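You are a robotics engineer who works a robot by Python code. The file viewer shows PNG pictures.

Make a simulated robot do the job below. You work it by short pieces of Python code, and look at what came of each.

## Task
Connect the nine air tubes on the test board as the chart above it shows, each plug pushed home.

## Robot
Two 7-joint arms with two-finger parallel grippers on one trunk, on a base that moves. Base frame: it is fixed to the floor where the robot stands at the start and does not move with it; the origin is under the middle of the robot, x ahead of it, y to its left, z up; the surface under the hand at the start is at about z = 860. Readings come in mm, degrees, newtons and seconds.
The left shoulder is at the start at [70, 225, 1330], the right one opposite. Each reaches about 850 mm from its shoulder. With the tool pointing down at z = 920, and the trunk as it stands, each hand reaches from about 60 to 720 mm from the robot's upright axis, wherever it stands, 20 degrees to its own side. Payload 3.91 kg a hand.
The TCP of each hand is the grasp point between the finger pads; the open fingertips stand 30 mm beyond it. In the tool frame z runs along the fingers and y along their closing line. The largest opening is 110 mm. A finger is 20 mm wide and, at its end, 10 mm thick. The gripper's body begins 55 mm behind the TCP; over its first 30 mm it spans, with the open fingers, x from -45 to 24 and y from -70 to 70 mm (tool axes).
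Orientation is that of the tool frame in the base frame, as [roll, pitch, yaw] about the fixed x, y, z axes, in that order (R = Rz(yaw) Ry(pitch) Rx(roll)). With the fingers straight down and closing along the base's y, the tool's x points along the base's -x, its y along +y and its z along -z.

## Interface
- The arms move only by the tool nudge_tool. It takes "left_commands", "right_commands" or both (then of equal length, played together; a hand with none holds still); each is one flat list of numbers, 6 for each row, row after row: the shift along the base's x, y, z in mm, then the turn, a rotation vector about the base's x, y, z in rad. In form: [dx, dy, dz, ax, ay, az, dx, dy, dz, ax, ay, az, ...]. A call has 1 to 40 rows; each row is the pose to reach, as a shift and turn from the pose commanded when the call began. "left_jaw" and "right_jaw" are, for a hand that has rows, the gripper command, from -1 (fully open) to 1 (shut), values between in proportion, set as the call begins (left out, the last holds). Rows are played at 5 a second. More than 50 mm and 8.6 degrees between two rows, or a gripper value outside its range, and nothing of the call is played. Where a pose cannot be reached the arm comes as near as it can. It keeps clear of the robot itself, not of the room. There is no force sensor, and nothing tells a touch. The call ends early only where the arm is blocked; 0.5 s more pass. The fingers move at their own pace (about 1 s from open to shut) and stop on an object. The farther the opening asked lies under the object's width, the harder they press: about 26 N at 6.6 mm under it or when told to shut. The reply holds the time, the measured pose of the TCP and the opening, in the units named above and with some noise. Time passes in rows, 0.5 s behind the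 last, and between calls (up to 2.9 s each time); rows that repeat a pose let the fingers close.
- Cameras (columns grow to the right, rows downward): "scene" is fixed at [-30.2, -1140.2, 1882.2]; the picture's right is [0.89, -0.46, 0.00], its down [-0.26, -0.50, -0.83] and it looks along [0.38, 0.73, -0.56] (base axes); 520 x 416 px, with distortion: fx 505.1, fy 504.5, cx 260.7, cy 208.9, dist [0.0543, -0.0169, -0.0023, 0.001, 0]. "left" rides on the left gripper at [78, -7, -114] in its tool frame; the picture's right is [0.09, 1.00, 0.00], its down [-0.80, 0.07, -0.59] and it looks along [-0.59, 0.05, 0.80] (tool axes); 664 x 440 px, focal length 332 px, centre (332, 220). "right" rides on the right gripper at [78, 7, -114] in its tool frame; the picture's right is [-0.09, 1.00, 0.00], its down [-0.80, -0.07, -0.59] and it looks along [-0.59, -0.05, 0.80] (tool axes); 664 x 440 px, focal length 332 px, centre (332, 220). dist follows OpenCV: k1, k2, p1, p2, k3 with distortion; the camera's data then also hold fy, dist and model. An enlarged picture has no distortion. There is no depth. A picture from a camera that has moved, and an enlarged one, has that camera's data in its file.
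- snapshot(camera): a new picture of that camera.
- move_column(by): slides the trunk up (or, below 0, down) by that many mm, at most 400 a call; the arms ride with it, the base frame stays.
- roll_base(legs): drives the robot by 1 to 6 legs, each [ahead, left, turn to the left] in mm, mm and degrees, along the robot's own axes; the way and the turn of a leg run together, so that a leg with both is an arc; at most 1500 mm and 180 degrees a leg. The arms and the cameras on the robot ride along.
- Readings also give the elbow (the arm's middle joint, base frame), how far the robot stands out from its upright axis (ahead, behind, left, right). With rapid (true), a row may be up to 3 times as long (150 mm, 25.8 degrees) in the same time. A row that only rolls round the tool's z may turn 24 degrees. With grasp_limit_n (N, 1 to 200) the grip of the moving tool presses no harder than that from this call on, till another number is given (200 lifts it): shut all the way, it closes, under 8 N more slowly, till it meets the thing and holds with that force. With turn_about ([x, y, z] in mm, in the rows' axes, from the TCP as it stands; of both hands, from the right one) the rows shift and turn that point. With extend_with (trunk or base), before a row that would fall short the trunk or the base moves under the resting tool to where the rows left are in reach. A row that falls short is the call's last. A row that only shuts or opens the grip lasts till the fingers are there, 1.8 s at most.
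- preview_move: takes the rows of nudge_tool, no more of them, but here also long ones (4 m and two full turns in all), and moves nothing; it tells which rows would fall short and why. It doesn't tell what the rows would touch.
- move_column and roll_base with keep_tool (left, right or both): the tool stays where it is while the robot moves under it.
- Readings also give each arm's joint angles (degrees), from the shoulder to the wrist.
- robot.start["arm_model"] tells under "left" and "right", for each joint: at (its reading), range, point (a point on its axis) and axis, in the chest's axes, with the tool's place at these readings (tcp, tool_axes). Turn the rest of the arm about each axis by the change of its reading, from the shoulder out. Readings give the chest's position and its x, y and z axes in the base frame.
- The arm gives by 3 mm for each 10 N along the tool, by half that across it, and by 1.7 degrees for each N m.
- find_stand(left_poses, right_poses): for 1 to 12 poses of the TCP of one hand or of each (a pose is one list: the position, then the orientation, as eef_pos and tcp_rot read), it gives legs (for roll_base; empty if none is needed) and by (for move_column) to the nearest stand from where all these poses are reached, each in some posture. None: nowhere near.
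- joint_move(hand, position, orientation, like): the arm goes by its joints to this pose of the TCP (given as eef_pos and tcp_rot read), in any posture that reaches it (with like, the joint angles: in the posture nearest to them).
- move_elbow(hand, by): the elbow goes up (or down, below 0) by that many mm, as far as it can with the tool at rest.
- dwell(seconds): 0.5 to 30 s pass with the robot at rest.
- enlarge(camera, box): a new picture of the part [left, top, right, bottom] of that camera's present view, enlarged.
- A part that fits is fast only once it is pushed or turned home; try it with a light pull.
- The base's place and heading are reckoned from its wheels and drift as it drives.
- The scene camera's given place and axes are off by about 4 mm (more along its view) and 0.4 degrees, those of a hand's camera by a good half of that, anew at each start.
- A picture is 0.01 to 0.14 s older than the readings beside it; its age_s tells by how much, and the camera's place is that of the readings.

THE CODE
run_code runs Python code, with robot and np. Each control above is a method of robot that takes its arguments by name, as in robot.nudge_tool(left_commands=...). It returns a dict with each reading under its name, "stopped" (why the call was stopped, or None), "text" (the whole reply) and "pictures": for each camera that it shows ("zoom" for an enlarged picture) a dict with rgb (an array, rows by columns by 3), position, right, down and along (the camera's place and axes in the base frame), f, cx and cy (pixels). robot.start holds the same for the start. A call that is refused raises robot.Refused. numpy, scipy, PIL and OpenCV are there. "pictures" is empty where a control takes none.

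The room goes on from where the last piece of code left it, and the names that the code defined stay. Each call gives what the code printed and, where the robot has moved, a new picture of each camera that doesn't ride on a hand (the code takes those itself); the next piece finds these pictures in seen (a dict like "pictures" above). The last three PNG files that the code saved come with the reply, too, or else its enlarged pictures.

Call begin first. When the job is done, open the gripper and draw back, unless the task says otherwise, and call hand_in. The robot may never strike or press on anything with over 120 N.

Request:
begin()

```text
The code runs in /workdir/runs/start0.
t: 0.0
left_eef_pos: [510.8, 27.8, 1260.6]
left_tcp_rot: [179.9, 0.0, -180.0]
left_grip_width: 110.1
left_joint angles: [130.2, 7.6, -113.3, 77.5, -83.7, 42.2, 153.9]
left_elbow: [305.7, 245.9, 1519.5]
right_eef_pos: [406.0, -312.6, 1333.7]
right_tcp_rot: [179.9, 0.0, -180.0]
right_grip_width: 109.8
right_joint angles: [-3.6, 146.3, 21.8, 107.8, -77.7, 56.6, 128.1]
right_elbow: [105.2, -384.6, 1580.6]
trunk travel left (down, up): [-825.0, 115.0]
robot x, y, heading: [2.5, 0.8, 0.0]
stands out: [563.0, 265.0, 319.0, 465.0]
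chest position: [5.5, -2.5, 1329.6]
chest axes: [[1.0, 0.0, -0.0037], [0.0, 1.0, 0.0012], [0.0037, -0.0012, 1.0]]
at 0 s; pictures: scene
```

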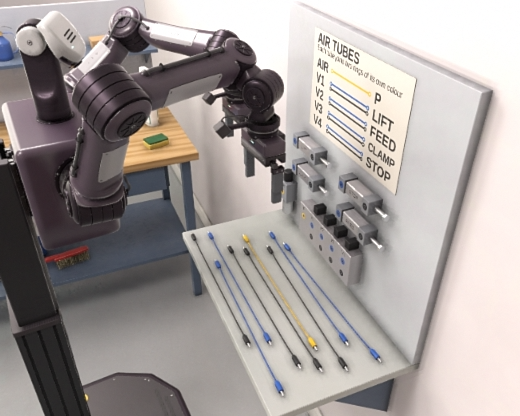

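```python
from PIL import Image
import json
print(robot.start.keys())
print(robot.start['text'])
print(robot.start['arm_model'])
def save(p,name):
    Image.fromarray(np.asarray(p['rgb']).astype(np.uint8)).save(name)
r=robot.enlarge(camera='scene',box=[290,20,450,200]); 
print(r.keys(), r['text'])
z=r['pictures']['zoom']; print({k:(v if k!='rgb' else v.shape) for k,v in z.items()})
save(z,'chart.png')
r=robot.enlarge(camera='scene',box=[270,120,410,290]); save(r['pictures']['zoom'],'board.png')
r=robot.enlarge(camera='scene',box=[170,210,410,410]); save(r['pictures']['zoom'],'tubes.png')
```

```text
dict_keys(['stopped', 'text', 't', 'left_eef_pos', 'left_tcp_rot', 'left_grip_width', 'left_joint angles', 'left_elbow', 'right_eef_pos', 'right_tcp_rot', 'right_grip_width', 'right_joint angles', 'right_elbow', 'trunk travel left (down, up)', 'robot x, y, heading', 'stands out', 'chest position', 'chest axes', 'pictures', 'arm_model'])
t: 0.0
left_eef_pos: [510.8, 27.8, 1260.6]
left_tcp_rot: [179.9, 0.0, -180.0]
left_grip_width: 110.1
left_joint angles: [130.2, 7.6, -113.3, 77.5, -83.7, 42.2, 153.9]
left_elbow: [305.7, 245.9, 1519.5]
right_eef_pos: [406.0, -312.6, 1333.7]
right_tcp_rot: [179.9, 0.0, -180.0]
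right_grip_width: 109.8
right_joint angles: [-3.6, 146.3, 21.8, 107.8, -77.7, 56.6, 128.1]
right_elbow: [105.2, -384.6, 1580.6]
trunk travel left (down, up): [-825.0, 115.0]
robot x, y, heading: [2.5, 0.8, 0.0]
stands out: [563.0, 265.0, 319.0, 465.0]
chest position: [5.5, -2.5, 1329.6]
chest axes: [[1.0, 0.0, -0.0037], [0.0, 1.0, 0.0012], [0.0037, -0.0012, 1.0]]
{'left': {'at': [130.22, 7.55, -113.27, 77.48, -83.69, 42.18, 153.94], 'range': [[-66.0, 170.0], [-23.0, 147.0], [-147.0, 147.0], [2.0, 144.0], [-84.0, 84.0], [-115.0, 115.0], [-172.0, 172.0]], 'point': [[65.0, 156.6, 0.3], [65.0, 226.6, 0.2], [133.0, 238.5, 58.0], [298.4, 248.0, 188.6], [455.1, 9.3, 180.2], [500.7, 31.3, 124.9], [501.0, 31.2, 69.9]], 'axis': [[0.0, -1.0, 0.0012], [-0.6485, 0.0009, 0.7612], [-0.7546, -0.1322, -0.6427], [0.5562, 0.3907, -0.7334], [-0.6612, -0.3265, -0.6754], [-0.4392, 0.8984, -0.0043], [-0.0067, 0.0015, 1.0]], 'slides': [False, False, False, False, False, False, False], 'tcp': [502.0, 31.0, -65.1], 'tool_axes': [[-1.0, 0.0002, -0.0067], [0.0002, 1.0, -0.0015], [0.0067, -0.0015, -1.0]]}, 'right': {'at': [-3.56, 146.35, 21.78, 107.79, -77.74, 56.65, 128.09], 'range': [[-66.0, 170.0], [-23.0, 147.0], [-147.0, 147.0], [2.0, 144.0], [-84.0, 84.0], [-115.0, 115.0], [-172.0, 172.0]], 'point': [[65.0, -153.4, 0.6], [65.0, -223.4, 0.7], [69.4, -273.2, 75.6], [98.4, -383.2, 253.2], [355.7, -259.8, 238.4], [394.6, -309.1, 197.5], [395.0, -309.2, 142.5]], 'axis': [[0.0, -1.0, 0.0012], [-0.9983, 0.0001, 0.0584], [0.0486, -0.5532, 0.8316], [-0.3403, 0.7736, 0.5345], [0.3332, -0.4324, 0.8379], [0.787, 0.6169, 0.0054], [0.0072, -0.0004, -1.0]], 'slides': [False, False, False, False, False, False, False], 'tcp': [396.0, -309.2, 7.5], 'tool_axes': [[-1.0, 0.0001, -0.0072], [0.0001, 1.0, -0.0004],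 [0.0072, -0.0004, -1.0]]}}
dict_keys(['stopped', 'text', '2.34 times; it has an f, cx and cy of its own', 'pictures']) 2.34 times; it has an f, cx and cy of its own
{'position': array([  -30.2, -1140.2,  1882.2]), 'right': array([ 0.8856, -0.4644,  0.    ]), 'down': array([-0.2616, -0.4988, -0.8263]), 'along': array([ 0.3837,  0.7318, -0.5633]), 'f': 1180.3, 'cx': 6.7, 'cy': 437.5, 'age_s': 0.065, 'rgb': (417, 520, 3)}
at 0 s; pictures: chart.png, board.png, tubes.png
```

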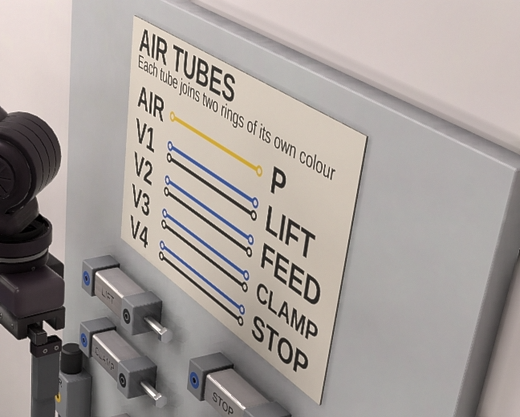

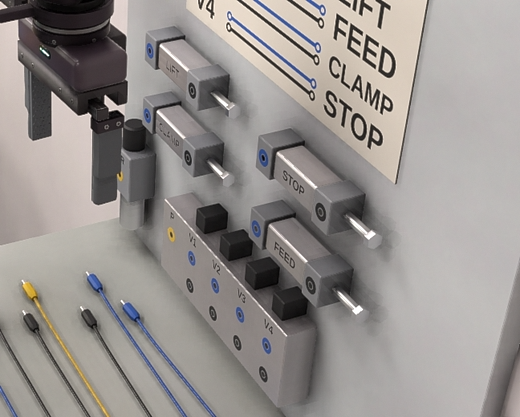

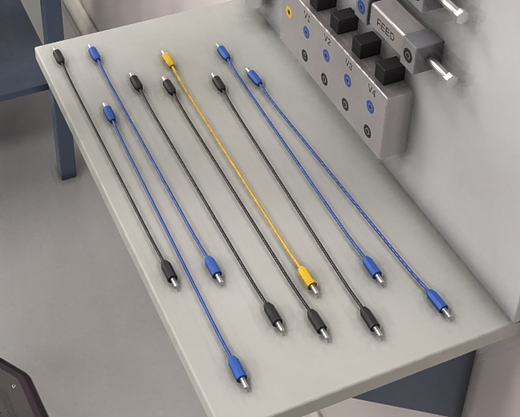

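```python
for c in ['left','right']:
    r=robot.snapshot(camera=c); p=r['pictures'][c]; save(p,c+'.png')
    print({k:(v if k!='rgb' else v.shape) for k,v in p.items()})
    print(r['text'])
```

```text
{'position': array([ 434.1,   20.9, 1375. ]), 'right': array([-8.680e-02,  9.962e-01,  1.000e-04]), 'down': array([0.8017, 0.0699, 0.5936]), 'along': array([ 0.5913,  0.0517, -0.8048]), 'f': 331.8, 'cx': 332.0, 'cy': 220.0, 'age_s': 0.053, 'rgb': (440, 664, 3)}
taken
{'position': array([ 327.1, -305.5, 1448.6]), 'right': array([0.0888, 0.996 , 0.0022]), 'down': array([ 0.8015, -0.0728,  0.5934]), 'along': array([ 0.5913, -0.0509, -0.8049]), 'f': 331.8, 'cx': 332.0, 'cy': 220.0, 'age_s': 0.038, 'rgb': (440, 664, 3)}
taken
at 0 s; pictures: left.png, right.png
```

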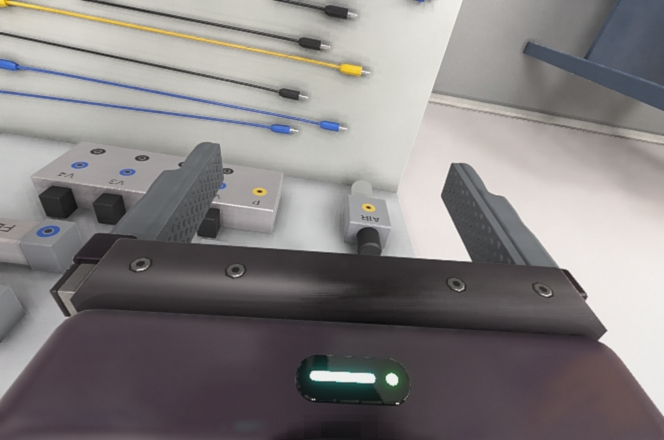

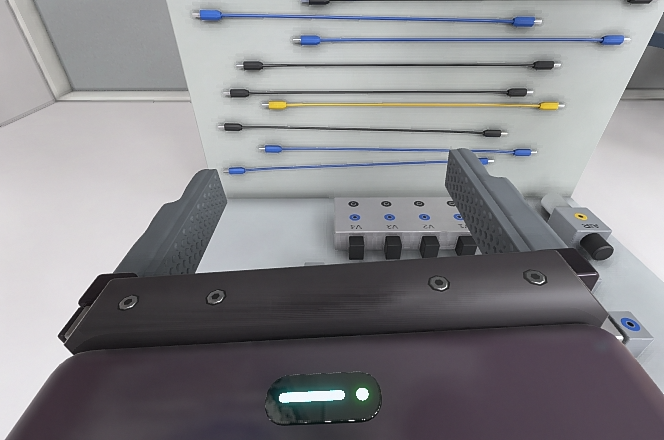

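```python
import cv2, time
from scipy.spatial.transform import Rotation as Rot
np.set_printoptions(precision=1,suppress=True,linewidth=150)
def ray(p,u,v):
    d=np.array(p['along'])+(u-p['cx'])/p['f']*np.array(p['right'])+(v-p['cy'])/p['f']*np.array(p['down'])
    return np.array(p['position'],float),d/np.linalg.norm(d)
def onz(p,u,v,z):
    o,d=ray(p,u,v); return o+d*(z-o[2])/d[2]
def onplane(p,u,v,p0,n):
    o,d=ray(p,u,v); return o+d*np.dot(p0-o,n)/np.dot(d,n)
def proj(p,X):
    X=np.asarray(X,float)-p['position']
    z=X@p['along']
    return np.stack([p['cx']+p['f']*(X@p['right'])/z,p['cy']+p['f']*(X@p['down'])/z],-1)
def tri(rays):
    A=np.zeros((3,3));b=np.zeros(3)
    for o,d in rays:
        M=np.eye(3)-np.outer(d,d);A+=M;b+=M@o
    X=np.linalg.solve(A,b)
    return X,[float(np.linalg.norm(np.cross(X-o,d))) for o,d in rays]
def snap(c,name=None):
    p=robot.snapshot(camera=c)['pictures'][c]
    if name: save(p,name)
    return p
def zoom(c,box,name=None):
    p=robot.enlarge(camera=c,box=[int(round(b)) for b in box])['pictures']['zoom']
    if name: save(p,name)
    return p
pr=snap('right');pl=snap('left')
for uv in [(208,15),(523,21),(307,40),(614,40),(252,66),(543,65),(238,93),(517,92),(277,106),(548,106),(233,127),(492,133),(272,149),(523,153),(236,171),(483,161)]:
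    print(uv,onz(pr,*uv,866))
print('AIR',tri([ray(pr,581,217),ray(pl,368,208)]))
print('V4b',tri([ray(pr,355,217),ray(pl,80,165)]))
print('V4k',tri([ray(pr,354,204),ray(pl,98,152)]))
print('V3b',tri([ray(pr,390,217),ray(pl,127,172)]))
print('yel',tri([ray(pr,548,106),ray(pl,351,70)]))
print('blu',tri([ray(pr,523,153),ray(pl,329,126)]))
print('edge',onz(pr,224,197,860),onz(pr,573,196,860),onz(pr,169,0,860),onz(pr,663,10,860))
```

```text
(208, 15) [ 358.4 -493.4  866. ]
(523, 21) [408.4 -21.1 866. ]
(307, 40) [ 404.5 -350.2  866. ]
(614, 40) [447.2 127.  866. ]
(252, 66) [ 433.8 -444.2  866. ]
(543, 65) [474.5  26.8 866. ]
(238, 93) [ 473.4 -477.7  866. ]
(517, 92) [514.2  -5.  866. ]
(277, 106) [ 501.  -415.8  866. ]
(548, 106) [543.2  54.5 866. ]
(233, 127) [ 531.  -501.9  866. ]
(492, 133) [584.5 -33.2 866. ]
(272, 149) [ 579.4 -440.1  866. ]
(523, 153) [630.3  33.4 866. ]
(236, 171) [ 618.8 -519.7  866. ]
(483, 161) [640.5 -39.4 866. ]
AIR (array([699. ,  95.4, 983. ]), [2.1985371783153185, 2.1985371783157497])
V4b (array([ 666.3, -294.3,  979.3]), [2.2070356172949803, 2.2070356172950674])
V4k (array([ 666.6, -293.8,  938.3]), [2.129791638786141, 2.129791638786012])
V3b (array([ 670.4, -233.9,  981.3]), [2.1726475045945906, 2.1726475045946048])
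yel (array([542.9,  57.3, 862. ]), [1.8076761617940615, 1.8076761617938986])
blu (array([626.7,  32.3, 868. ]), [2.337835713289895, 2.337835713290082])
edge [ 679.4 -562.7  860. ] [742.9 166.  860. ] [ 335.1 -546.9  860. ] [413.3 188.4 860. ]
at 0 s; pictures: none, as the robot has not moved
```

```python
S=dict(robot.start)
def upd(r):
    for k,v in r.items():
        if k not in('pictures',): S[k]=v
    return r
def Rrpy(rpy): return Rot.from_euler('xyz',rpy,degrees=True).as_matrix()
def torpy(R): return Rot.from_matrix(R).as_euler('xyz',degrees=True)
def Rz(a): return Rot.from_euler('z',a,degrees=True).as_matrix()
def Ry(a): return Rot.from_euler('y',a,degrees=True).as_matrix()
def Rx(a): return Rot.from_euler('x',a,degrees=True).as_matrix()
R0=np.diag([-1.,1,-1])
def Rt(th,psi,roll=0): return Rz(psi)@Rx(roll)@Ry(-th)@R0
def pose(h): return np.array(S[h+'_eef_pos'],float),Rrpy(S[h+'_tcp_rot'])
CMD={h:pose(h) for h in('left','right')}
def mkrows(h,wps,step=30,astep=6,n=None):
    p0,Ra=CMD[h]; rows=[]; pp,Rp=p0,Ra
    for i,(p,R) in enumerate(wps):
        p=np.asarray(p,float)
        rv=Rot.from_matrix(R@Rp.T).as_rotvec()
        k=max(1,int(np.ceil(max(np.linalg.norm(p-pp)/step,np.degrees(np.linalg.norm(rv))/astep))))
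        if n is not None: k=n[i]
        for j in range(1,k+1):
            s=j/k
            rows.append(np.r_[pp+(p-pp)*s-p0,Rot.from_matrix(Rot.from_rotvec(rv*s).as_matrix()@Rp@Ra.T).as_rotvec()])
        pp,Rp=p,R
    return rows
def flat(rows): return [float(x) for r in rows for x in r]
def prev(h,wps):
    return robot.preview_move(**{h+'_commands':flat(mkrows(h,wps,45,8))})['text']
AM=robot.start['arm_model']
def fk(h,q,allp=False):
    m=AM[h]; Rr=np.eye(3); t=np.zeros(3); pts=[];axs=[]
    for i in range(7):
        a=np.array(m['axis'][i]);a/=np.linalg.norm(a);p=np.array(m['point'][i])
        pts.append(Rr@p+t);axs.append(Rr@a)
        Ri=Rot.from_rotvec(a*np.radians(q[i]-m['at'][i])).as_matrix()
        t=t+Rr@(p-Ri@p);Rr=Rr@Ri
    P=Rr@np.array(m['tcp'])+t; Rm=Rr@np.array(m['tool_axes']).T
    return (P,Rm,np.array(pts),np.array(axs)) if allp else (P,Rm)
print(prev('right',[([400,-230,1290],Rt(45,-5))]))
print(prev('left',[([400,250,1300],Rt(30,-20))]))
for h in AM:
    print(h,fk(h,np.zeros(7),True))
```

```text
right hand would fall short: row 6 (row 6: joint 4 at its end (1 is at the shoulder); short by 12.0 mm and 6.0 degrees; the last pose is in reach with the trunk moved by -50.0 mm; with extend_with the robot looks for a place from which the rows are in reach)
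every row is in reach
left (array([  68.2,  225.6, -849.8]), array([[-1.,  0.,  0.],
       [ 0.,  1., -0.],
       [-0., -0., -1.]]), array([[  65. ,  156.6,    0.3],
       [  65. ,  226.6,    0.2],
       [  65.2,  226.5,  -89.8],
       [  86. ,  226.3, -299.7],
       [  67. ,  225.9, -584.8],
       [  67.3,  225.9, -659.8],
       [  67.6,  225.8, -714.8]]), array([[ 0., -1.,  0.],
       [ 1., -0.,  0.],
       [-0.,  0.,  1.],
       [ 0., -1.,  0.],
       [ 1.,  0.,  0.],
       [-0., -1.,  0.],
       [-0.,  0.,  1.]]))
right (array([  68.1, -224.2, -849.3]), array([[-1.,  0.,  0.],
       [ 0.,  1., -0.],
       [-0., -0., -1.]]), array([[  65. , -153.4,    0.6],
       [  65. , -223.4,    0.7],
       [  65.4, -223.5,  -89.4],
       [  86.1, -223.7, -299.2],
       [  67.2, -224. , -584.4],
       [  67.5, -224.1, -659.3],
       [  67.6, -224.1, -714.3]]), array([[ 0., -1.,  0.],
       [-1.,  0., -0.],
       [ 0., -0., -1.],
       [-0., -1.,  0.],
       [-1.,  0., -0.],
       [-0., -1.,  0.],
       [ 0., -0., -1.]]))
at 0 s; pictures: scene
```

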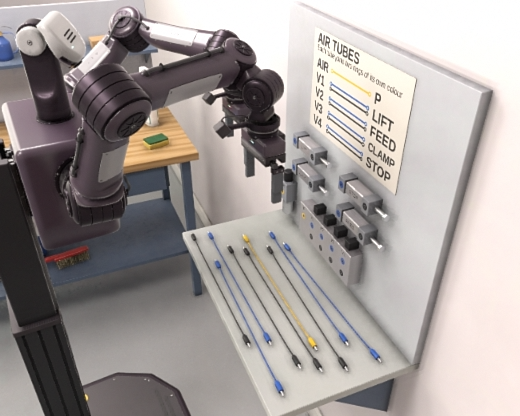

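```python
from scipy.optimize import least_squares
def chestT():
    return np.array(S['chest position'],float),np.array(S['chest axes'],float).T
def ik(h,P,R,chest=None,q0=None,n=12,seed=0,margin=3):
    c,A=chest if chest is not None else chestT()
    Pc=A.T@(np.asarray(P,float)-c);Rc=A.T@R
    rg=np.array(AM[h]['range']);lo,hi=rg[:,0]+margin,rg[:,1]-margin
    rng=np.random.default_rng(seed);out=[]
    for i in range(n):
        qs=np.clip(q0,lo+.1,hi-.1) if (q0 is not None and i==0) else rng.uniform(lo,hi)
        def res(q):
            p,Rm=fk(h,q)
            return np.r_[p-Pc,200*Rot.from_matrix(Rm@Rc.T).as_rotvec(),0.3*((q-(lo+hi)/2)/((hi-lo)/2))**3]
        s=least_squares(res,qs,bounds=(lo,hi),max_nfev=60)
        if np.linalg.norm(s.fun[:6])<2:
            q=s.x
            if not any(np.abs(q-o[0]).max()<10 for o in out):
                out.append((q,A@fk(h,q,True)[2][3]+c))
    return out
t=time.time()
ch=(np.array([-10,-150,1330.]),Rz(-5))
for nm,h,P,R in [('pickL','left',[540,45,880],Rt(45,85)),('pickL2','left',[447,115,880],Rt(45,85)),('pickR','right',[360,-480,880],Rt(45,-95)),('pickR2','right',[620,-505,880],Rt(45,-95)),
   ('insL','left',[680,95,995],Rt(45,-5)),('insL','left',[650,-170,950],Rt(45,-5)),('insR','right',[650,-294,950],Rt(45,-5)),('insR','right',[670,-330,1200],Rt(45,-5))]:
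    print(nm,P)
    for q,e in ik(h,P,R,ch,n=5): print('   ',q,e)
print(time.time()-t)
```

```text
pickL [540, 45, 880]
pickL2 [447, 115, 880]
    [  19.7   36.1  -54.2   91.9   15.6 -109.4  115.6] [ 185.4  224.2 1097.1]
pickR [360, -480, 880]
    [  17.3   39.6  -57.5   98.    19.  -111.3  117.2] [ 102.3 -563.3 1103.4]
pickR2 [620, -505, 880]
insL [680, 95, 995]
    [ 72.2  54.3 -92.2  83.7 -28.7 -25.8 104.7] [ 276.3  285.1 1271.2]
    [ 102.9  -20.   139.5   83.9   27.   -24.3 -153.6] [ 347.9  -44.6 1380.5]
    [ 25.1  32.3 -15.4  82.8 -35.4 -47.   54.9] [ 214.4  214.1 1106.4]
insL [650, -170, 950]
    [ 58.4  18.8 -79.4  71.2 -27.9 -51.8 102.1] [ 330.2  126.1 1182.2]
    [ 30.4   5.9 -43.   73.   10.6 -58.   34. ] [ 240.6   72.7 1079.6]
insR [650, -294, 950]
    [ 51.7  24.4 -69.2  73.7 -23.9 -50.4  89.4] [ 250.4 -504.8 1163. ]
    [ 34.   16.  -44.8  75.   -6.1 -55.9  52. ] [ 204.5 -462.4 1096.8]
insR [670, -330, 1200]
    [ 96.7  29.2 -87.7  79.4 -65.4 -28.7 133.2] [ 292.6 -530.1 1364.1]
    [ 48.6   4.2 -12.3  83.  -49.9 -83.5  61.8] [ 271.  -416.8 1148. ]
4.211226224899292
at 0 s; pictures: none, as the robot has not moved
```

```python
def go(h,wps,jaw=None,step=30,astep=6,hold=0,verbose=True,**kw):
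    if isinstance(wps,tuple): wps=[wps]
    rows=mkrows(h,wps,step,astep)
    rows+= [rows[-1]]*hold
    assert len(rows)<=40,len(rows)
    a={h+'_commands':flat(rows)}
    if jaw is not None: a[h+'_jaw']=float(jaw)
    r=upd(robot.nudge_tool(**a,**kw))
    p,R=pose(h); P,RR=np.asarray(wps[-1][0],float),wps[-1][1]
    e=p-P; ea=np.degrees(Rot.from_matrix(R@RR.T).as_rotvec())
    if r['stopped']: 
        print('STOPPED',r['stopped']); CMD[h]=(p,R)
    else: CMD[h]=(P,RR)
    if verbose: print(h,'at',p,'err',e,'ang',ea,'w',S[h+'_grip_width'],'q',np.round(S[h+'_joint angles']))
    return r
r=go('left',([420,200,1280],Rt(35,-30)))
print(r['text']); print(r['pictures'].keys())
print(prev('right',[([470,-280,1270],Rt(42,0))]))
snap('left','left.png');
```

```text
left at [ 416.9  202.2 1280.5] err [-3.1  2.2  0.5] ang [ 0.1 -0.1  0.1] w 110.1 q [ 146.   74. -108.  136.  -74.   16.  129.]
t: 2.9
left_eef_pos: [416.9, 202.2, 1280.5]
left_tcp_rot: [179.8, 35.0, 150.0]
left_grip_width: 110.1
left_joint angles: [145.9, 73.7, -108.5, 136.0, -73.7, 16.0, 129.2]
left_elbow: [134.6, 508.9, 1412.8]
right_eef_pos: [406.4, -310.6, 1333.5]
right_tcp_rot: [179.9, -0.1, -180.0]
right_grip_width: 109.8
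right_joint angles: [-3.9, 146.4, 21.8, 107.6, -77.6, 56.7, 128.1]
right_elbow: [101.9, -385.5, 1580.7]
left joints allow a turn about the tool's z of: [300.0, -40.0]
trunk travel left (down, up): [-825.0, 115.0]
robot x, y, heading: [2.5, 0.8, 0.0]
stands out: [472.0, 265.0, 577.0, 462.0]
chest position: [2.8, -0.3, 1329.4]
chest axes: [[1.0, 0.0, -0.0026], [0.0, 1.0, -0.0002], [0.0026, 0.0002, 1.0]]
dict_keys([])
every row is in reach
at 3 s; pictures: scene, left.png
```

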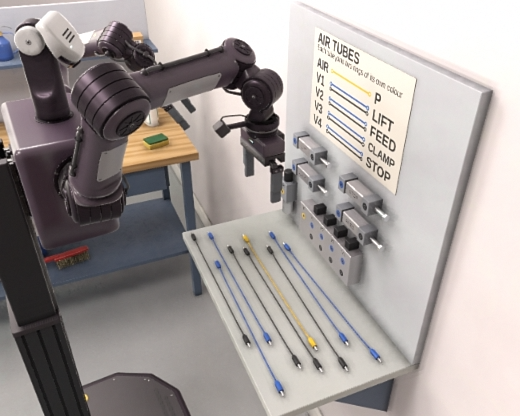

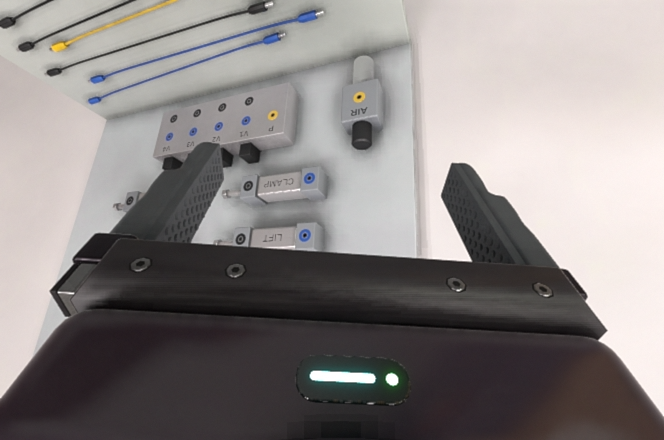

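```python
r=go('right',([480,-260,1290],Rt(42,0)))
pl=snap('left')
pr=snap('right','right.png')
def up(p,name,s=1):
    im=Image.fromarray(np.asarray(p['rgb']).astype(np.uint8)).rotate(180)
    if s!=1: im=im.resize((int(im.width*s),int(im.height*s)),Image.LANCZOS)
    im.save(name)
z=zoom('right',[200,20,560,260],'z.png'); print(z['rgb'].shape,z['f'],z['cx'],z['cy'])
```

```text
right at [ 480.4 -259.3 1291.9] err [0.4 0.7 1.9] ang [ 0.  -0.1  0.2] w 109.8 q [ -2. 127.  27. 132. -55.   4. 156.]
(440, 664, 3) 608.3 244.0 366.7
at 5 s; pictures: scene, right.png, z.png
```

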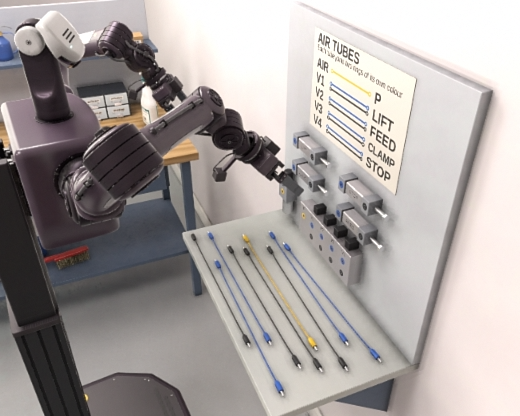

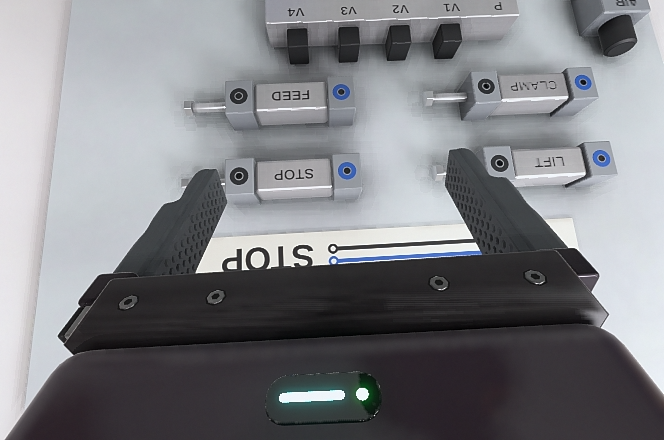

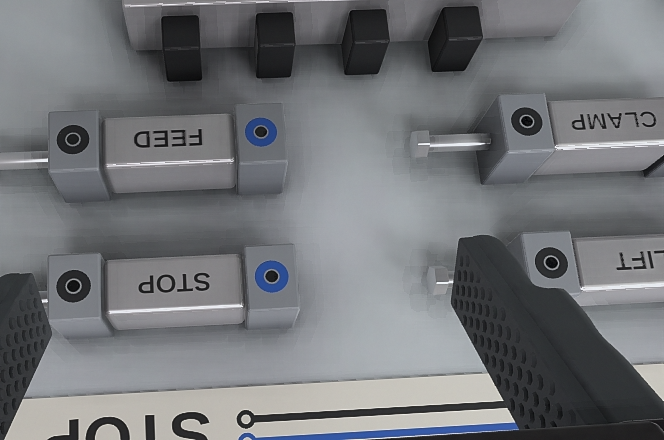

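```python
for nm,a,b in [('CLAMPb',(583,82),(309,178)),('CLAMPk',(486,87),(247,186)),('LIFTb',(602,158),(305,236)),('LIFTk',(499,164),(240,240))]:
    print(nm,tri([ray(pr,*a),ray(pl,*b)]))
t=time.time()
picks=[('left',[408,-21],85),('left',[447,127],85),('left',[543,55],85),('left',[630,33],85),('right',[358,-493],-95),('right',[531,-502],-95),('right',[619,-520],-95)]
for bx,by,cz in [(-10,-190,1330),(-10,-190,1430),(50,-195,1430)]:
  for th in (30,38):
    ch=(np.array([bx,by,cz]),Rz(-5)); o=[]
    for h,xy,psi in picks:
        R=Rt(th,psi); P=np.array([*xy,866])-22*R[:,2]
        s=ik(h,P,R,ch,q0=np.array([20,36,-54,80,15,-100,115.]),n=2,margin=0.5)
        o.append(min([(round(q[5]),round(q[3])) for q,e in s],key=lambda x:abs(x[0])) if s else None)
    print(bx,by,cz,th,o)
print(time.time()-t)
```

```text
CLAMPb (array([ 696.7,   20.9, 1111.7]), [1.1968007529735594, 1.1968007529734501])
CLAMPk (array([ 687.1,  -90.2, 1112.7]), [1.597127869385851, 1.5971278693856954])
LIFTb (array([ 696.8,   21.8, 1203.3]), [0.813026839807484, 0.8130268398076504])
LIFTk (array([ 688.1,  -89.9, 1203.7]), [1.136450729117712, 1.136450729117622])
-10 -190 1330 30 [(-112, 100), (-101, 99), (-101, 75), (-90, 44), (-109, 103), (-98, 62), (-80, 21)]
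-10 -190 1330 38 [None, (-104, 96), (-103, 71), (-90, 38), (-112, 101), (-100, 58), None]
-10 -190 1430 30 [(-97, 79), (-85, 78), (-82, 53), None, (-93, 85), (-79, 38), None]
-10 -190 1430 38 [(-102, 74), (-89, 74), (-86, 49), None, (-98, 80), (-80, 31), None]
50 -195 1430 30 [(-99, 90), (-86, 90), (-87, 68), (-80, 43), (-94, 95), (-86, 59), (-73, 22)]
50 -195 1430 38 [(-105, 85), (-91, 86), (-91, 64), (-82, 36), (-100, 90), (-89, 55), None]
7.711542844772339
at 5 s; pictures: none, as the robot has not moved
```

```python
r=upd(robot.move_column(by=60)); print(r['stopped'])
r=upd(robot.roll_base(legs=[[45,-195,0],[0,0,-5]])); print(r['text'])
CMD={h:pose(h) for h in('left','right')}
A=[]
for i in range(8):
    r=upd(robot.dwell(seconds=0.5)); A.append(np.r_[r['left_eef_pos'],r['right_eef_pos'],r['right_tcp_rot'],r['chest position']])
with np.printoptions(precision=3): print(np.array(A))
snap('left','left.png');snap('right','right.png');
```

```text
None
t: 9.4
left_eef_pos: [477.5, -29.3, 1341.3]
left_tcp_rot: [179.9, 34.9, 145.2]
left_grip_width: 110.1
left_joint angles: [147.9, 73.6, -110.8, 136.1, -72.9, 16.1, 129.3]
left_elbow: [217.9, 303.1, 1474.6]
right_eef_pos: [501.9, -492.5, 1350.8]
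right_tcp_rot: [180.0, 42.1, 175.3]
right_grip_width: 109.8
right_joint angles: [-1.7, 127.4, 26.2, 132.2, -55.2, 4.4, 155.7]
right_elbow: [98.7, -658.4, 1579.8]
trunk travel left (down, up): [-886.0, 54.0]
robot x, y, heading: [46.6, -193.5, -4.6]
stands out: [507.0, 265.0, 576.0, 538.0]
chest position: [48.6, -194.5, 1390.0]
chest axes: [[0.9965, -0.0839, -0.0024], [0.0839, 0.9965, 0.0003], [0.0024, -0.0006, 1.0]]
[[ 478.3  -28.  1340.9  500.7 -493.4 1350.6 -180.    42.2  175.4   48.4 -193.8 1391.1]
 [ 478.6  -28.3 1340.9  501.  -493.7 1350.5 -180.    42.2  175.4   48.5 -194.2 1391.1]
 [ 478.5  -28.4 1340.9  500.9 -493.8 1350.5 -180.    42.2  175.4   48.5 -194.3 1391.1]
 [ 478.5  -28.4 1340.9  500.9 -493.7 1350.5 -180.    42.2  175.4   48.5 -194.2 1391.1]
 [ 478.5  -28.3 1340.9  500.9 -493.7 1350.5 -180.    42.2  175.4   48.5 -194.2 1391.1]
 [ 478.5  -28.3 1340.9  500.9 -493.7 1350.5 -180.    42.2  175.4   48.5 -194.2 1391.1]
 [ 478.5  -28.3 1340.9  500.9 -493.7 1350.5 -180.    42.2  175.4   48.5 -194.2 1391.1]
 [ 478.5  -28.3 1340.9  500.9 -493.7 1350.5 -180.    42.2  175.4   48.5 -194.2 1391.1]]
at 13 s; pictures: scene, left.png, right.png
```

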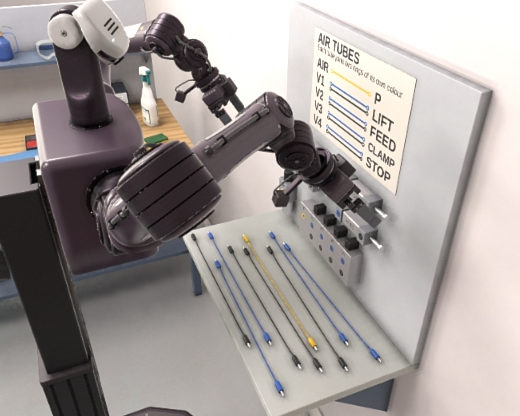

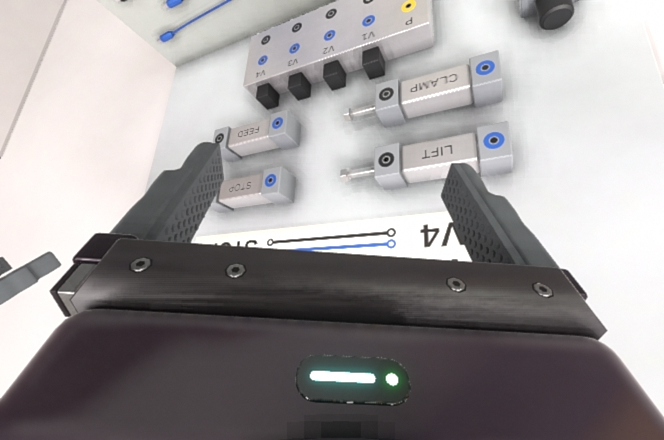

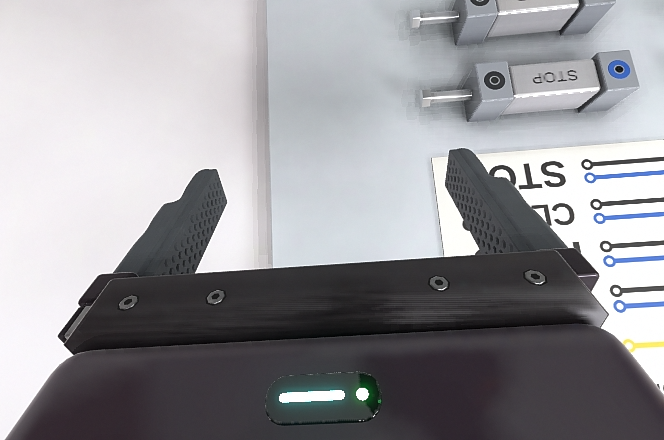

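```python
CMD={h:pose(h) for h in('left','right')}
r=go('left',([500,30,1370],Rt(45,-28)))
r=go('right',([520,-330,1400],Rt(60,-3)))
pr=snap('right'); up(pr,'a.png')
r=go('right',([540,-260,1130],Rt(38,-5)))
pr=snap('right'); up(pr,'b.png')
uv=proj(pr,np.array([670,-234,960.])); print(uv)
z=zoom('right',[uv[0]-90,uv[1]-60,uv[0]+90,uv[1]+60]); up(z,'c.png')
```

```text
left at [ 500.3   31.8 1371.5] err [0.3 1.8 1.5] ang [-0.   0.   0.2] w 110.1 q [ 150.   87. -108.  135.  -77.   11.  122.]
right at [ 516.8 -376.2 1384.7] err [ -3.2 -46.2 -15.3] ang [0.2 5.5 0. ] w 109.8 q [-47. 132.  85. 132. -84. -15. 173.]
right at [ 519.3 -371.3 1368.3] err [ -20.7 -111.3  238.3] ang [ -1.1 -15.5   2.1] w 109.8 q [-50. 133.  86. 132. -84. -17. 173.]
[ 481.  -288.5]
Traceback (most recent call last):
  File "code10", line 9, in <module>
    z=zoom('right',[uv[0]-90,uv[1]-60,uv[0]+90,uv[1]+60]); up(z,'c.png')
  File "code3", line 27, in zoom
    p=robot.enlarge(camera=c,box=[int(round(b)) for b in box])['pictures']['zoom']
      ~~~~~~~~~~~~~^^^^^^^^^^^^^^^^^^^^^^^^^^^^^^^^^^^^^^^^^^^
Refused: -348 is not a number from 0 to 440
at 18 s; pictures: scene, a.png, b.png
```

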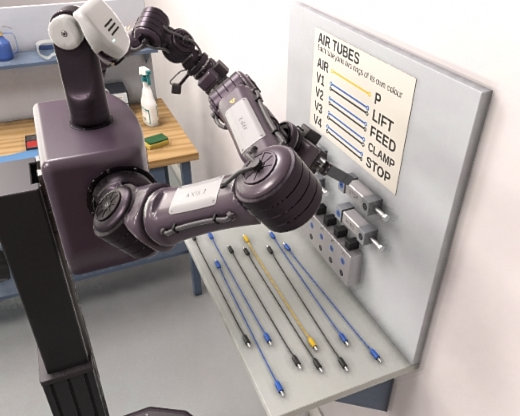

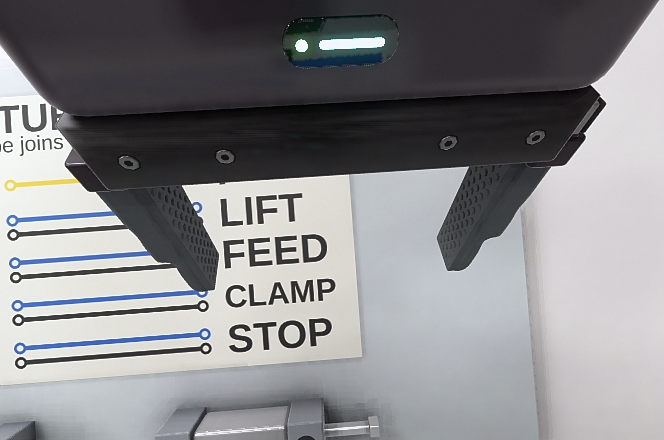

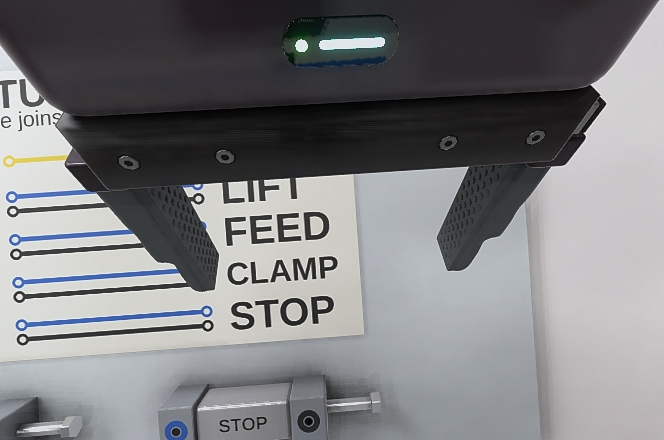

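```python
print(r['text'])
CMD['right']=pose('right')
q0=np.array(S['right_joint angles'])
P=np.array([480,-450,1250.]);R=Rt(30,-3)
sol=ik('right',P,R,n=10)
c,A=chestT()
for q,e in sol:
    pts=np.array([A@fk('right',q0+(q-q0)*s)[0]+c for s in np.linspace(0,1,21)])
    print(q,e,'xmax',pts[:,0].max().round(),'zmin',pts[:,2].min().round(),'y',pts[:,1].min().round(),pts[:,1].max().round())
```

```text
t: 18.0
left_eef_pos: [500.2, 31.6, 1370.9]
left_tcp_rot: [-180.0, 45.0, 152.2]
left_grip_width: 110.1
left_joint angles: [149.7, 87.0, -107.6, 134.9, -76.8, 10.8, 122.2]
left_elbow: [184.0, 321.9, 1416.0]
right_eef_pos: [519.3, -371.3, 1368.3]
right_tcp_rot: [-179.9, 53.5, 177.2]
right_grip_width: 109.8
right_joint angles: [-50.4, 133.4, 85.5, 131.8, -84.0, -16.8, 173.4]
right_elbow: [249.4, -642.5, 1528.5]
right hand out of reach, approached as far as the arm can: row 1 (row 1: joint 5, 7 at its end (1 is at the shoulder); short by 10.0 mm and 1.0 degrees)
right joints allow a turn about the tool's z of: [0.0, -350.0]
trunk travel left (down, up): [-886.0, 54.0]
robot x, y, heading: [46.7, -193.5, -4.6]
stands out: [519.0, 265.0, 593.0, 494.0]
chest position: [49.6, -193.4, 1389.7]
chest axes: [[0.9965, -0.0839, -0.0027], [0.0839, 0.9965, -0.0007], [0.0027, 0.0005, 1.0]]
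[ 130.4   61.8 -113.5  132.   -75.1   -5.4  156.9] [ 199.1 -686.7 1487.2] xmax 518.0 zmin 1250.0 y -631.0 -371.0
[-26.7 127.7  39.4 133.4 -59.1  -0.3 160.5] [ 176.7 -658.5 1556.6] xmax 515.0 zmin 1250.0 y -450.0 -371.0
at 18 s; pictures: none, as the robot has not moved
```

```python
P=np.array([520,-450,1130.]);R=Rt(35,-5)
sol=ik('right',P,R,n=12)
for q,e in sol:
    pts=np.array([A@fk('right',q0+(q-q0)*s)[0]+c for s in np.linspace(0,1,21)])
    print(q,e,'xmax',pts[:,0].max().round(),'zmin',pts[:,2].min().round(),'y',pts[:,1].min().round(),pts[:,1].max().round())
```

```text
[ 89.9  62.3 -97.3 123.8 -64.5 -34.1 144.9] [ 230.4 -690.2 1388.2] xmax 524.0 zmin 1130.0 y -657.0 -371.0
[-53.5 130.9  38.7 125.6 -45.3 -25.6 155.5] [ 251.5 -653.7 1500.8] xmax 534.0 zmin 1130.0 y -450.0 -371.0
[ 60.1  60.6 -62.8 122.5 -75.7 -40.3 139.3] [ 219.8 -685.5 1317.7] xmax 525.0 zmin 1130.0 y -664.0 -371.0
[  2.6  11.5 -14.6 125.9  40.3 -92.4 -21.6] [ 124.  -479.4 1096.7] xmax 567.0 zmin 1130.0 y -701.0 -371.0
at 18 s; pictures: none, as the robot has not moved
```

```python
class Short(Exception): pass
def go(h,wps,jaw=None,step=30,astep=6,hold=0,verbose=True,ok=False,**kw):
    if isinstance(wps,tuple): wps=[wps]
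    rows=mkrows(h,wps,step,astep)
    rows+= [rows[-1]]*hold
    assert len(rows)<=40,len(rows)
    a={h+'_commands':flat(rows)}
    if jaw is not None: a[h+'_jaw']=float(jaw)
    r=upd(robot.nudge_tool(**a,**kw))
    p,R=pose(h); P,RR=np.asarray(wps[-1][0],float),wps[-1][1]
    e=p-P; ea=np.degrees(Rot.from_matrix(R@RR.T).as_rotvec())
    bad=[l for l in r['text'].split('\n') if 'out of reach' in l or 'short' in l or 'block' in l]
    if verbose: print(h,'at',p,'err',e,'ang',ea,'w',S[h+'_grip_width'],'q',np.round(S[h+'_joint angles']))
    if r['stopped'] or bad:
        print('STOPPED',r['stopped'],bad); CMD[h]=(p,R)
        if not ok: raise Short(str(bad))
    else: CMD[h]=(P,RR)
    return r
def jm(h,P,R,like=None):
    a=dict(hand=h,position=[float(x) for x in P],orientation=[float(x) for x in torpy(R)])
    if like is not None: a['like']=[float(x) for x in like]
    r=upd(robot.joint_move(**a)); CMD[h]=(np.asarray(P,float),R)
    print(h,'jm',r['stopped'],pose(h)[0],np.round(S[h+'_joint angles']),S[h+'_elbow'])
    return r
r=jm('right',[520,-450,1130],Rt(35,-5),like=[75,60,-80,122,-68,-37,140])
r=go('right',([560,-280,1100],Rt(35,-5)))
pr=snap('right'); up(pr,'b.png')
uv=proj(pr,np.array([670,-234,960.])); print(uv)
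z=zoom('right',[uv[0]-75,max(0,uv[1]-50),uv[0]+75,uv[1]+50]); up(z,'c.png')
```

```text
right jm None [ 519.5 -448.7 1129.5] [ 73.  62. -78. 124. -72. -38. 143.] [225.1, -693.6, 1346.5]
right at [ 559.9 -280.  1101.4] err [-0.1  0.   1.4] ang [-0.1  0.1 -0.1] w 109.8 q [ 82.  25. -92. 104. -79. -43. 166.]
[398.   92.4]
at 26 s; pictures: scene, b.png, c.png
```

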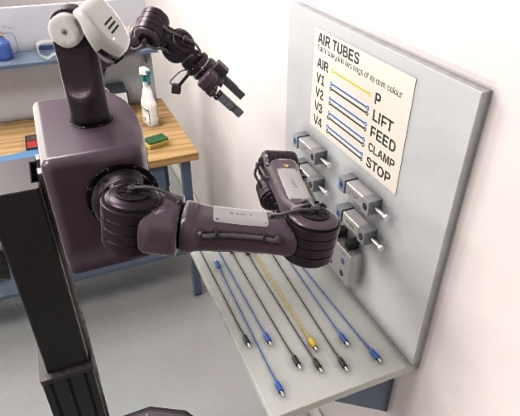

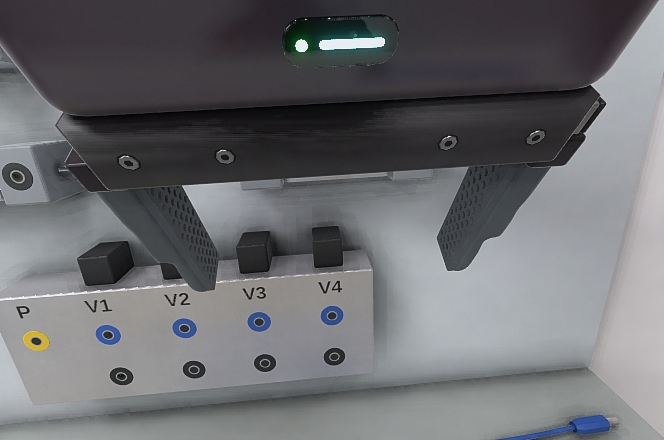

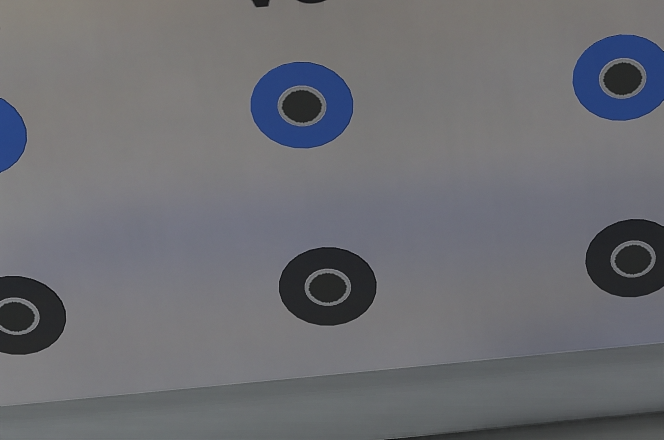

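```python
r=upd(robot.move_elbow(hand='right',by=-150)); print(np.round(S['right_joint angles']),S['right_elbow'],pose('right')[0])
from scipy.ndimage import map_coordinates, gaussian_filter, gaussian_filter1d
PSI=-5.0
def BF(): 
    R=Rz(PSI); return R[:,0],R[:,1],R[:,2]
PORT={'AIR':[699,95,983],'P':[686,-54,981],
 'V1b':[681,-114,981],'V2b':[675.5,-174,981],'V3b':[670,-234,981],'V4b':[665,-294,981],
 'V1k':[681,-114,939],'V2k':[675.5,-174,939],'V3k':[670,-234,939],'V4k':[665,-294,939],
 'CLAMPb':[697,21,1112],'CLAMPk':[687,-90,1112],'LIFTb':[697,21,1203],'LIFTk':[687,-90,1203],
 'FEEDb':[673,-248,1112],'FEEDk':[663,-360,1112],'STOPb':[673,-248,1203],'STOPk':[663,-360,1203]}
PORT={k:np.array(v,float) for k,v in PORT.items()}
def rect(p,C,ex,ey,half=16,res=0.1):
    hx,hy=(half,half) if np.isscalar(half) else half
    a=np.arange(-hx,hx+res/2,res); b=np.arange(-hy,hy+res/2,res)
    X=C+a[None,:,None]*ex+b[:,None,None]*ey
    uv=proj(p,X)+PIXOFF
    return cv2.remap(np.asarray(p['rgb']).astype(np.float32),uv[...,0].astype(np.float32),uv[...,1].astype(np.float32),cv2.INTER_LINEAR,borderValue=(np.nan,)*3)
PIXOFF=-0.5
def findring(p,C,half=18,res=0.1,R0=9.5):
    n,l,u=BF()
    im=rect(p,C,-l,-u,half,res)
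    if np.isnan(im).mean()>0.25: return None
    im0=np.where(np.isnan(im),np.nanmedian(im,axis=(0,1)),im)
    # coarse: radial-gradient template
    sm=cv2.resize(im0,None,fx=.25,fy=.25,interpolation=cv2.INTER_AREA); g=sm.min(2)
    k=int((R0+2)/(res*4)); yy,xx=np.mgrid[-k:k+1,-k:k+1]*res*4; rr=np.hypot(xx,yy)
    T=((rr>R0+.3)&(rr<R0+2)).astype(np.float32);T/=T.sum();T2=((rr>5.5)&(rr<R0-.5)).astype(np.float32);T-=T2/T2.sum()
    sc=cv2.matchTemplate(g,T,cv2.TM_CCORR); j,i=np.unravel_index(sc.argmax(),sc.shape)
    c=np.array([(i+k)*4+1.5,(j+k)*4+1.5])
    g=gaussian_filter(im0.min(2),1.0)
    for it in range(3):
        an=np.linspace(0,2*np.pi,90,endpoint=False); rs=np.arange(R0-2,R0+2,0.05)
        xs=c[0]+np.cos(an)[:,None]*rs/res; ys=c[1]+np.sin(an)[:,None]*rs/res
        d=gaussian_filter1d(map_coordinates(g,[ys,xs],order=1,mode='nearest'),3,axis=1,order=1)
        m=d.argmax(1); re=rs[m]; ok=d.max(1)>0.3*np.median(d.max(1))
        M=np.c_[np.cos(an),np.sin(an),np.ones(90)]
        for _ in range(4):
            s=np.linalg.lstsq(M[ok],re[ok],rcond=None)[0]; e=re-M@s
            ok=np.abs(e)<max(0.12,3*np.median(np.abs(e)))
        c=c+s[:2]/res
    X=C+(c[0]*res-half)*(-l)+(c[1]*res-half)*(-u)
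    return dict(X=X,r=s[2],rms=float(np.std(e[ok])),n=int(ok.sum()),im=im0,score=float(sc.max()))
def zoomat(h,X,rad=22,p=None,name=None):
    if p is None: p=snap(h)
    uv=proj(p,X); d=(X-p['position'])@p['along']
    hw=max(rad*p['f']/d*1.2,37); w=hw*664/440
    x0=np.clip(uv[0]-w,0,664-2*w); y0=np.clip(uv[1]-hw,0,440-2*hw)
    return zoom(h,[x0,y0,x0+2*w,y0+2*hw],name)
pr=snap('right')
ims=[]
for k in ['P','V1b','V2b','V3b','V4b','V1k','V2k','V3k','V4k']:
    t=time.time()
    z=zoomat('right',PORT[k],p=pr); f=findring(z,PORT[k])
    f2=findring(pr,PORT[k])
    with np.printoptions(precision=2): print(k,f['X'],round(f['r'],2),round(f['rms'],3),f['n'],round(f['score']),'| full',f2['X']-f['X'],round(time.time()-t,2))
    ims.append(f['im'][::2,::2])
Image.fromarray(np.hstack(ims).astype(np.uint8)).save('a.png')
```

```text
[ 74.  25. -83. 103. -84. -48. 163.] [354.9, -553.3, 1318.2] [ 560.4 -279.9 1101.5]
P [685.76 -56.76 985.87] 9.49 0.039 90 93 | full [-0.04 -0.47 -0.11] 0.67
V1b [ 681.22 -111.46  985.88] 9.5 0.031 90 76 | full [-0.01 -0.09 -0.03] 0.54
V2b [ 675.72 -171.51  986.24] 9.48 0.034 90 83 | full [-0.01 -0.06  0.01] 0.52
V3b [ 670.22 -231.45  986.62] 9.47 0.029 90 84 | full [-0.01 -0.09 -0.04] 0.6
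V4b [ 665.23 -291.32  986.65] 9.48 0.03 90 79 | full [ 0.    0.   -0.01] 0.58
V1k [ 681.2  -111.73  943.91] 9.48 0.032 90 88 | full [-0.   -0.    0.03] 0.62
V2k [ 675.7  -171.75  944.33] 9.46 0.033 90 87 | full [-0.   -0.03  0.03] 0.62
V3k [ 670.21 -231.63  944.76] 9.45 0.03 90 75 | full [ 0.    0.02 -0.03] 0.6
V4k [ 665.22 -291.46  944.74] 9.46 0.026 90 76 | full [-0.   -0.01 -0.01] 0.59
at 27 s; pictures: scene, a.png
```

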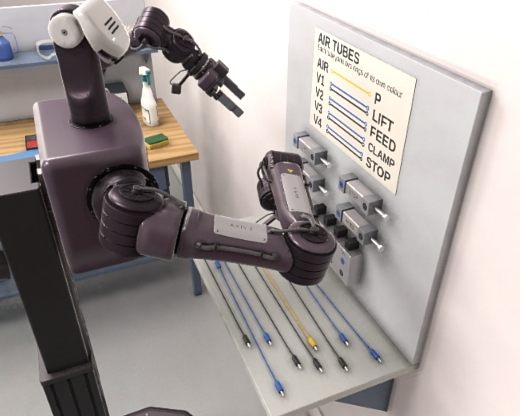

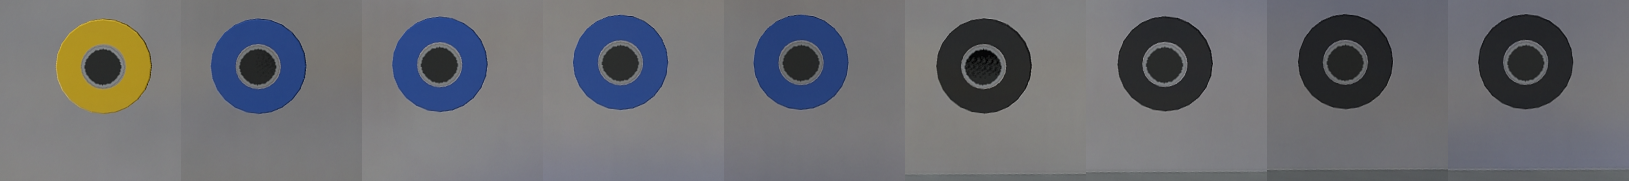

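```python
OBS=[]
for k in ['P','V1b','V2b','V3b','V4b','V1k','V2k','V3k','V4k']: PORT[k]=findring(pr,PORT[k])['X']
MASK={'right':[(0,440),(0,350),(75,285),(115,268),(195,165),(225,165),(232,200),(200,268),(465,248),(440,180),(445,145),(475,145),(575,245),(664,300),(664,440)],
      'left':[(0,440),(0,300),(70,235),(105,230),(195,138),(225,138),(228,185),(200,238),(470,258),(438,195),(448,158),(475,158),(580,265),(664,340),(664,440)]}
def free(h,uv,m=10):
    return m<uv[0]<664-m and m<uv[1]<440-m and cv2.pointPolygonTest(np.array(MASK[h],np.float32),(float(uv[0]),float(uv[1])),True)<-m
def survey(h,tag,usezoom=True):
    upd(robot.dwell(seconds=1.0))
    p=snap(h); got=[]
    for k,X in PORT.items():
        d=(X-p['position'])@p['along']
        if d<80: continue
        uv=proj(p,X)
        if not free(h,uv,11*332/d+2): continue
        v=X-p['position']; 
        if v@BF()[0]/np.linalg.norm(v)<0.45: continue
        z=zoomat(h,X,p=p) if usezoom else p
        f=findring(z,X)
        if f is None or f['n']<70 or f['rms']>0.12 or abs(f['r']-9.5)>0.5: continue
        Xc=f['X']-z['position']; Rc=np.c_[z['right'],z['down'],z['along']]
        xc=np.linalg.solve(Rc,Xc)
        OBS.append(dict(h=h,tag=tag,k=k,o=np.array(z['position'],float),Rc=Rc,xy=xc[:2]/xc[2],r=f['r'],d=d,tcp=pose(h))); got.append(k)
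    print(tag,got); return p
def canreach(h,wps):
    if isinstance(wps,tuple): wps=[wps]
    t=prev(h,wps)
    if 'every row' not in t: print('NO',wps[-1][0],t)
    return 'every row' in t
survey('right','r0')
for i,(P,R) in enumerate([([560,-330,1020],Rt(35,10)),([570,-400,1030],Rt(45,25)),([570,-360,1170],Rt(42,10,15)),([560,-330,1250],Rt(35,15,10))]):
    if canreach('right',(P,R)):
        go('right',(P,R)); p=survey('right','r%d'%(i+1))
up(p,'a.png')
```

```text
r0 ['P', 'V1b', 'V2b', 'V3b', 'V4b', 'V1k', 'V2k', 'V3k', 'V4k', 'CLAMPk']
right at [ 559.4 -331.1 1021.1] err [-0.6 -1.1  1.1] ang [-0.   0.1 -0.3] w 109.8 q [ 67.  42. -92. 106. -45. -43. 119.]
r1 ['P', 'V3b', 'V4b', 'V1k', 'V4k']
right at [ 569.9 -400.  1030.2] err [-0.1  0.   0.2] ang [-0.3  0.1  0.2] w 109.8 q [ 69.  61. -99. 109. -18. -24.  87.]
r2 ['V1b', 'V4b', 'V1k', 'V2k', 'V4k']
right at [ 569.2 -358.7 1169.8] err [-0.8  1.3 -0.2] ang [-0.1  0.2  0. ] w 109.8 q [ 81.  59. -84. 119. -49. -24. 130.]
r3 ['V4b', 'CLAMPk', 'LIFTk', 'FEEDb', 'FEEDk']
right at [ 560.8 -329.6 1249.6] err [ 0.8  0.4 -0.4] ang [-0.1  0.2 -0.3] w 109.8 q [ 95.  49. -80. 116. -71. -12. 140.]
r4 ['V1b', 'V2b', 'CLAMPb', 'CLAMPk', 'FEEDb', 'FEEDk', 'STOPb', 'STOPk']
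at 37 s; pictures: scene, a.png
```

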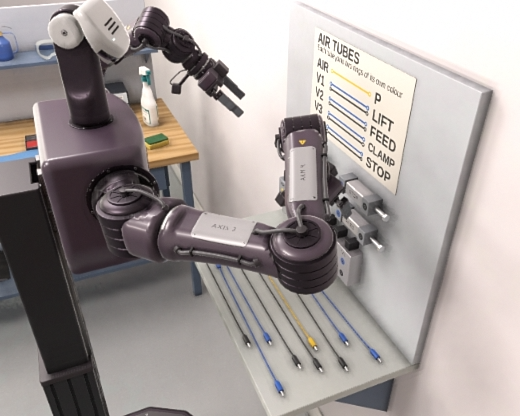

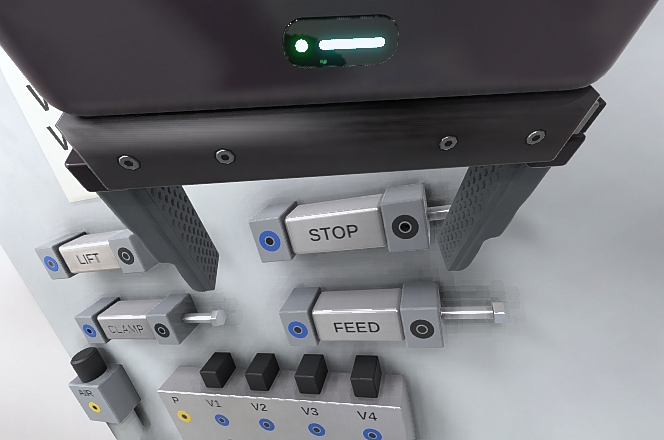

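```python
for i,(P,R) in enumerate([([580,-400,1230],Rt(35,-8,-15)),([570,-400,1170],Rt(10,-10,0)),([590,-330,1020],Rt(15,-5,-10)),([590,-200,1000],Rt(30,-5,10)),([590,-200,1010],Rt(55,15,20)),([600,-120,1140],Rt(40,20,20))]):
    if canreach('right',(P,R)):
        go('right',(P,R)); p=survey('right','r%d'%(i+5))
up(p,'a.png')
```

```text
right at [ 578.4 -398.6 1230. ] err [-1.6  1.4  0. ] ang [-0.2 -0.1  0.1] w 109.8 q [ 116.   31. -110.  109.  -84.  -18.  165.]
r5 ['FEEDb', 'FEEDk', 'STOPk']
right at [ 571.2 -400.5 1169.1] err [ 1.2 -0.5 -0.9] ang [-0.   0.3 -0.1] w 109.8 q [ 112.   34. -113.   97.  -74.    8.  157.]
r6 ['V2b', 'V3b', 'V4b', 'V4k', 'FEEDb', 'FEEDk']
right at [ 589.4 -329.6 1018.7] err [-0.6  0.4 -1.3] ang [ 0.1 -0.1 -0.2] w 109.8 q [  95.   13. -120.   82.  -66.   -9.  159.]
r7 ['V2k', 'V4k']
right at [ 589.7 -200.1  999.2] err [-0.3 -0.1 -0.8] ang [-0.2  0.2 -0.1] w 109.8 q [  76.   14. -102.   85.  -52.  -36.  155.]
r8 ['P', 'V2b', 'V2k', 'V3k']
right at [ 589.5 -200.5 1010.6] err [-0.5 -0.5  0.6] ang [-0.   0.1  0.1] w 109.8 q [  80.   25. -125.   98.    7.  -39.  123.]
r9 ['AIR', 'P', 'V1b', 'V2b', 'V1k', 'V2k', 'V4k']
right at [ 600.  -119.3 1140.6] err [0.  0.7 0.6] ang [-0.1  0.1  0. ] w 109.8 q [  93.   17. -103.   95.  -39.  -20.  144.]
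r10 ['AIR', 'P', 'V1b', 'V2b', 'V3b', 'V1k', 'V2k', 'V3k', 'CLAMPk']
at 53 s; pictures: scene, a.png
```

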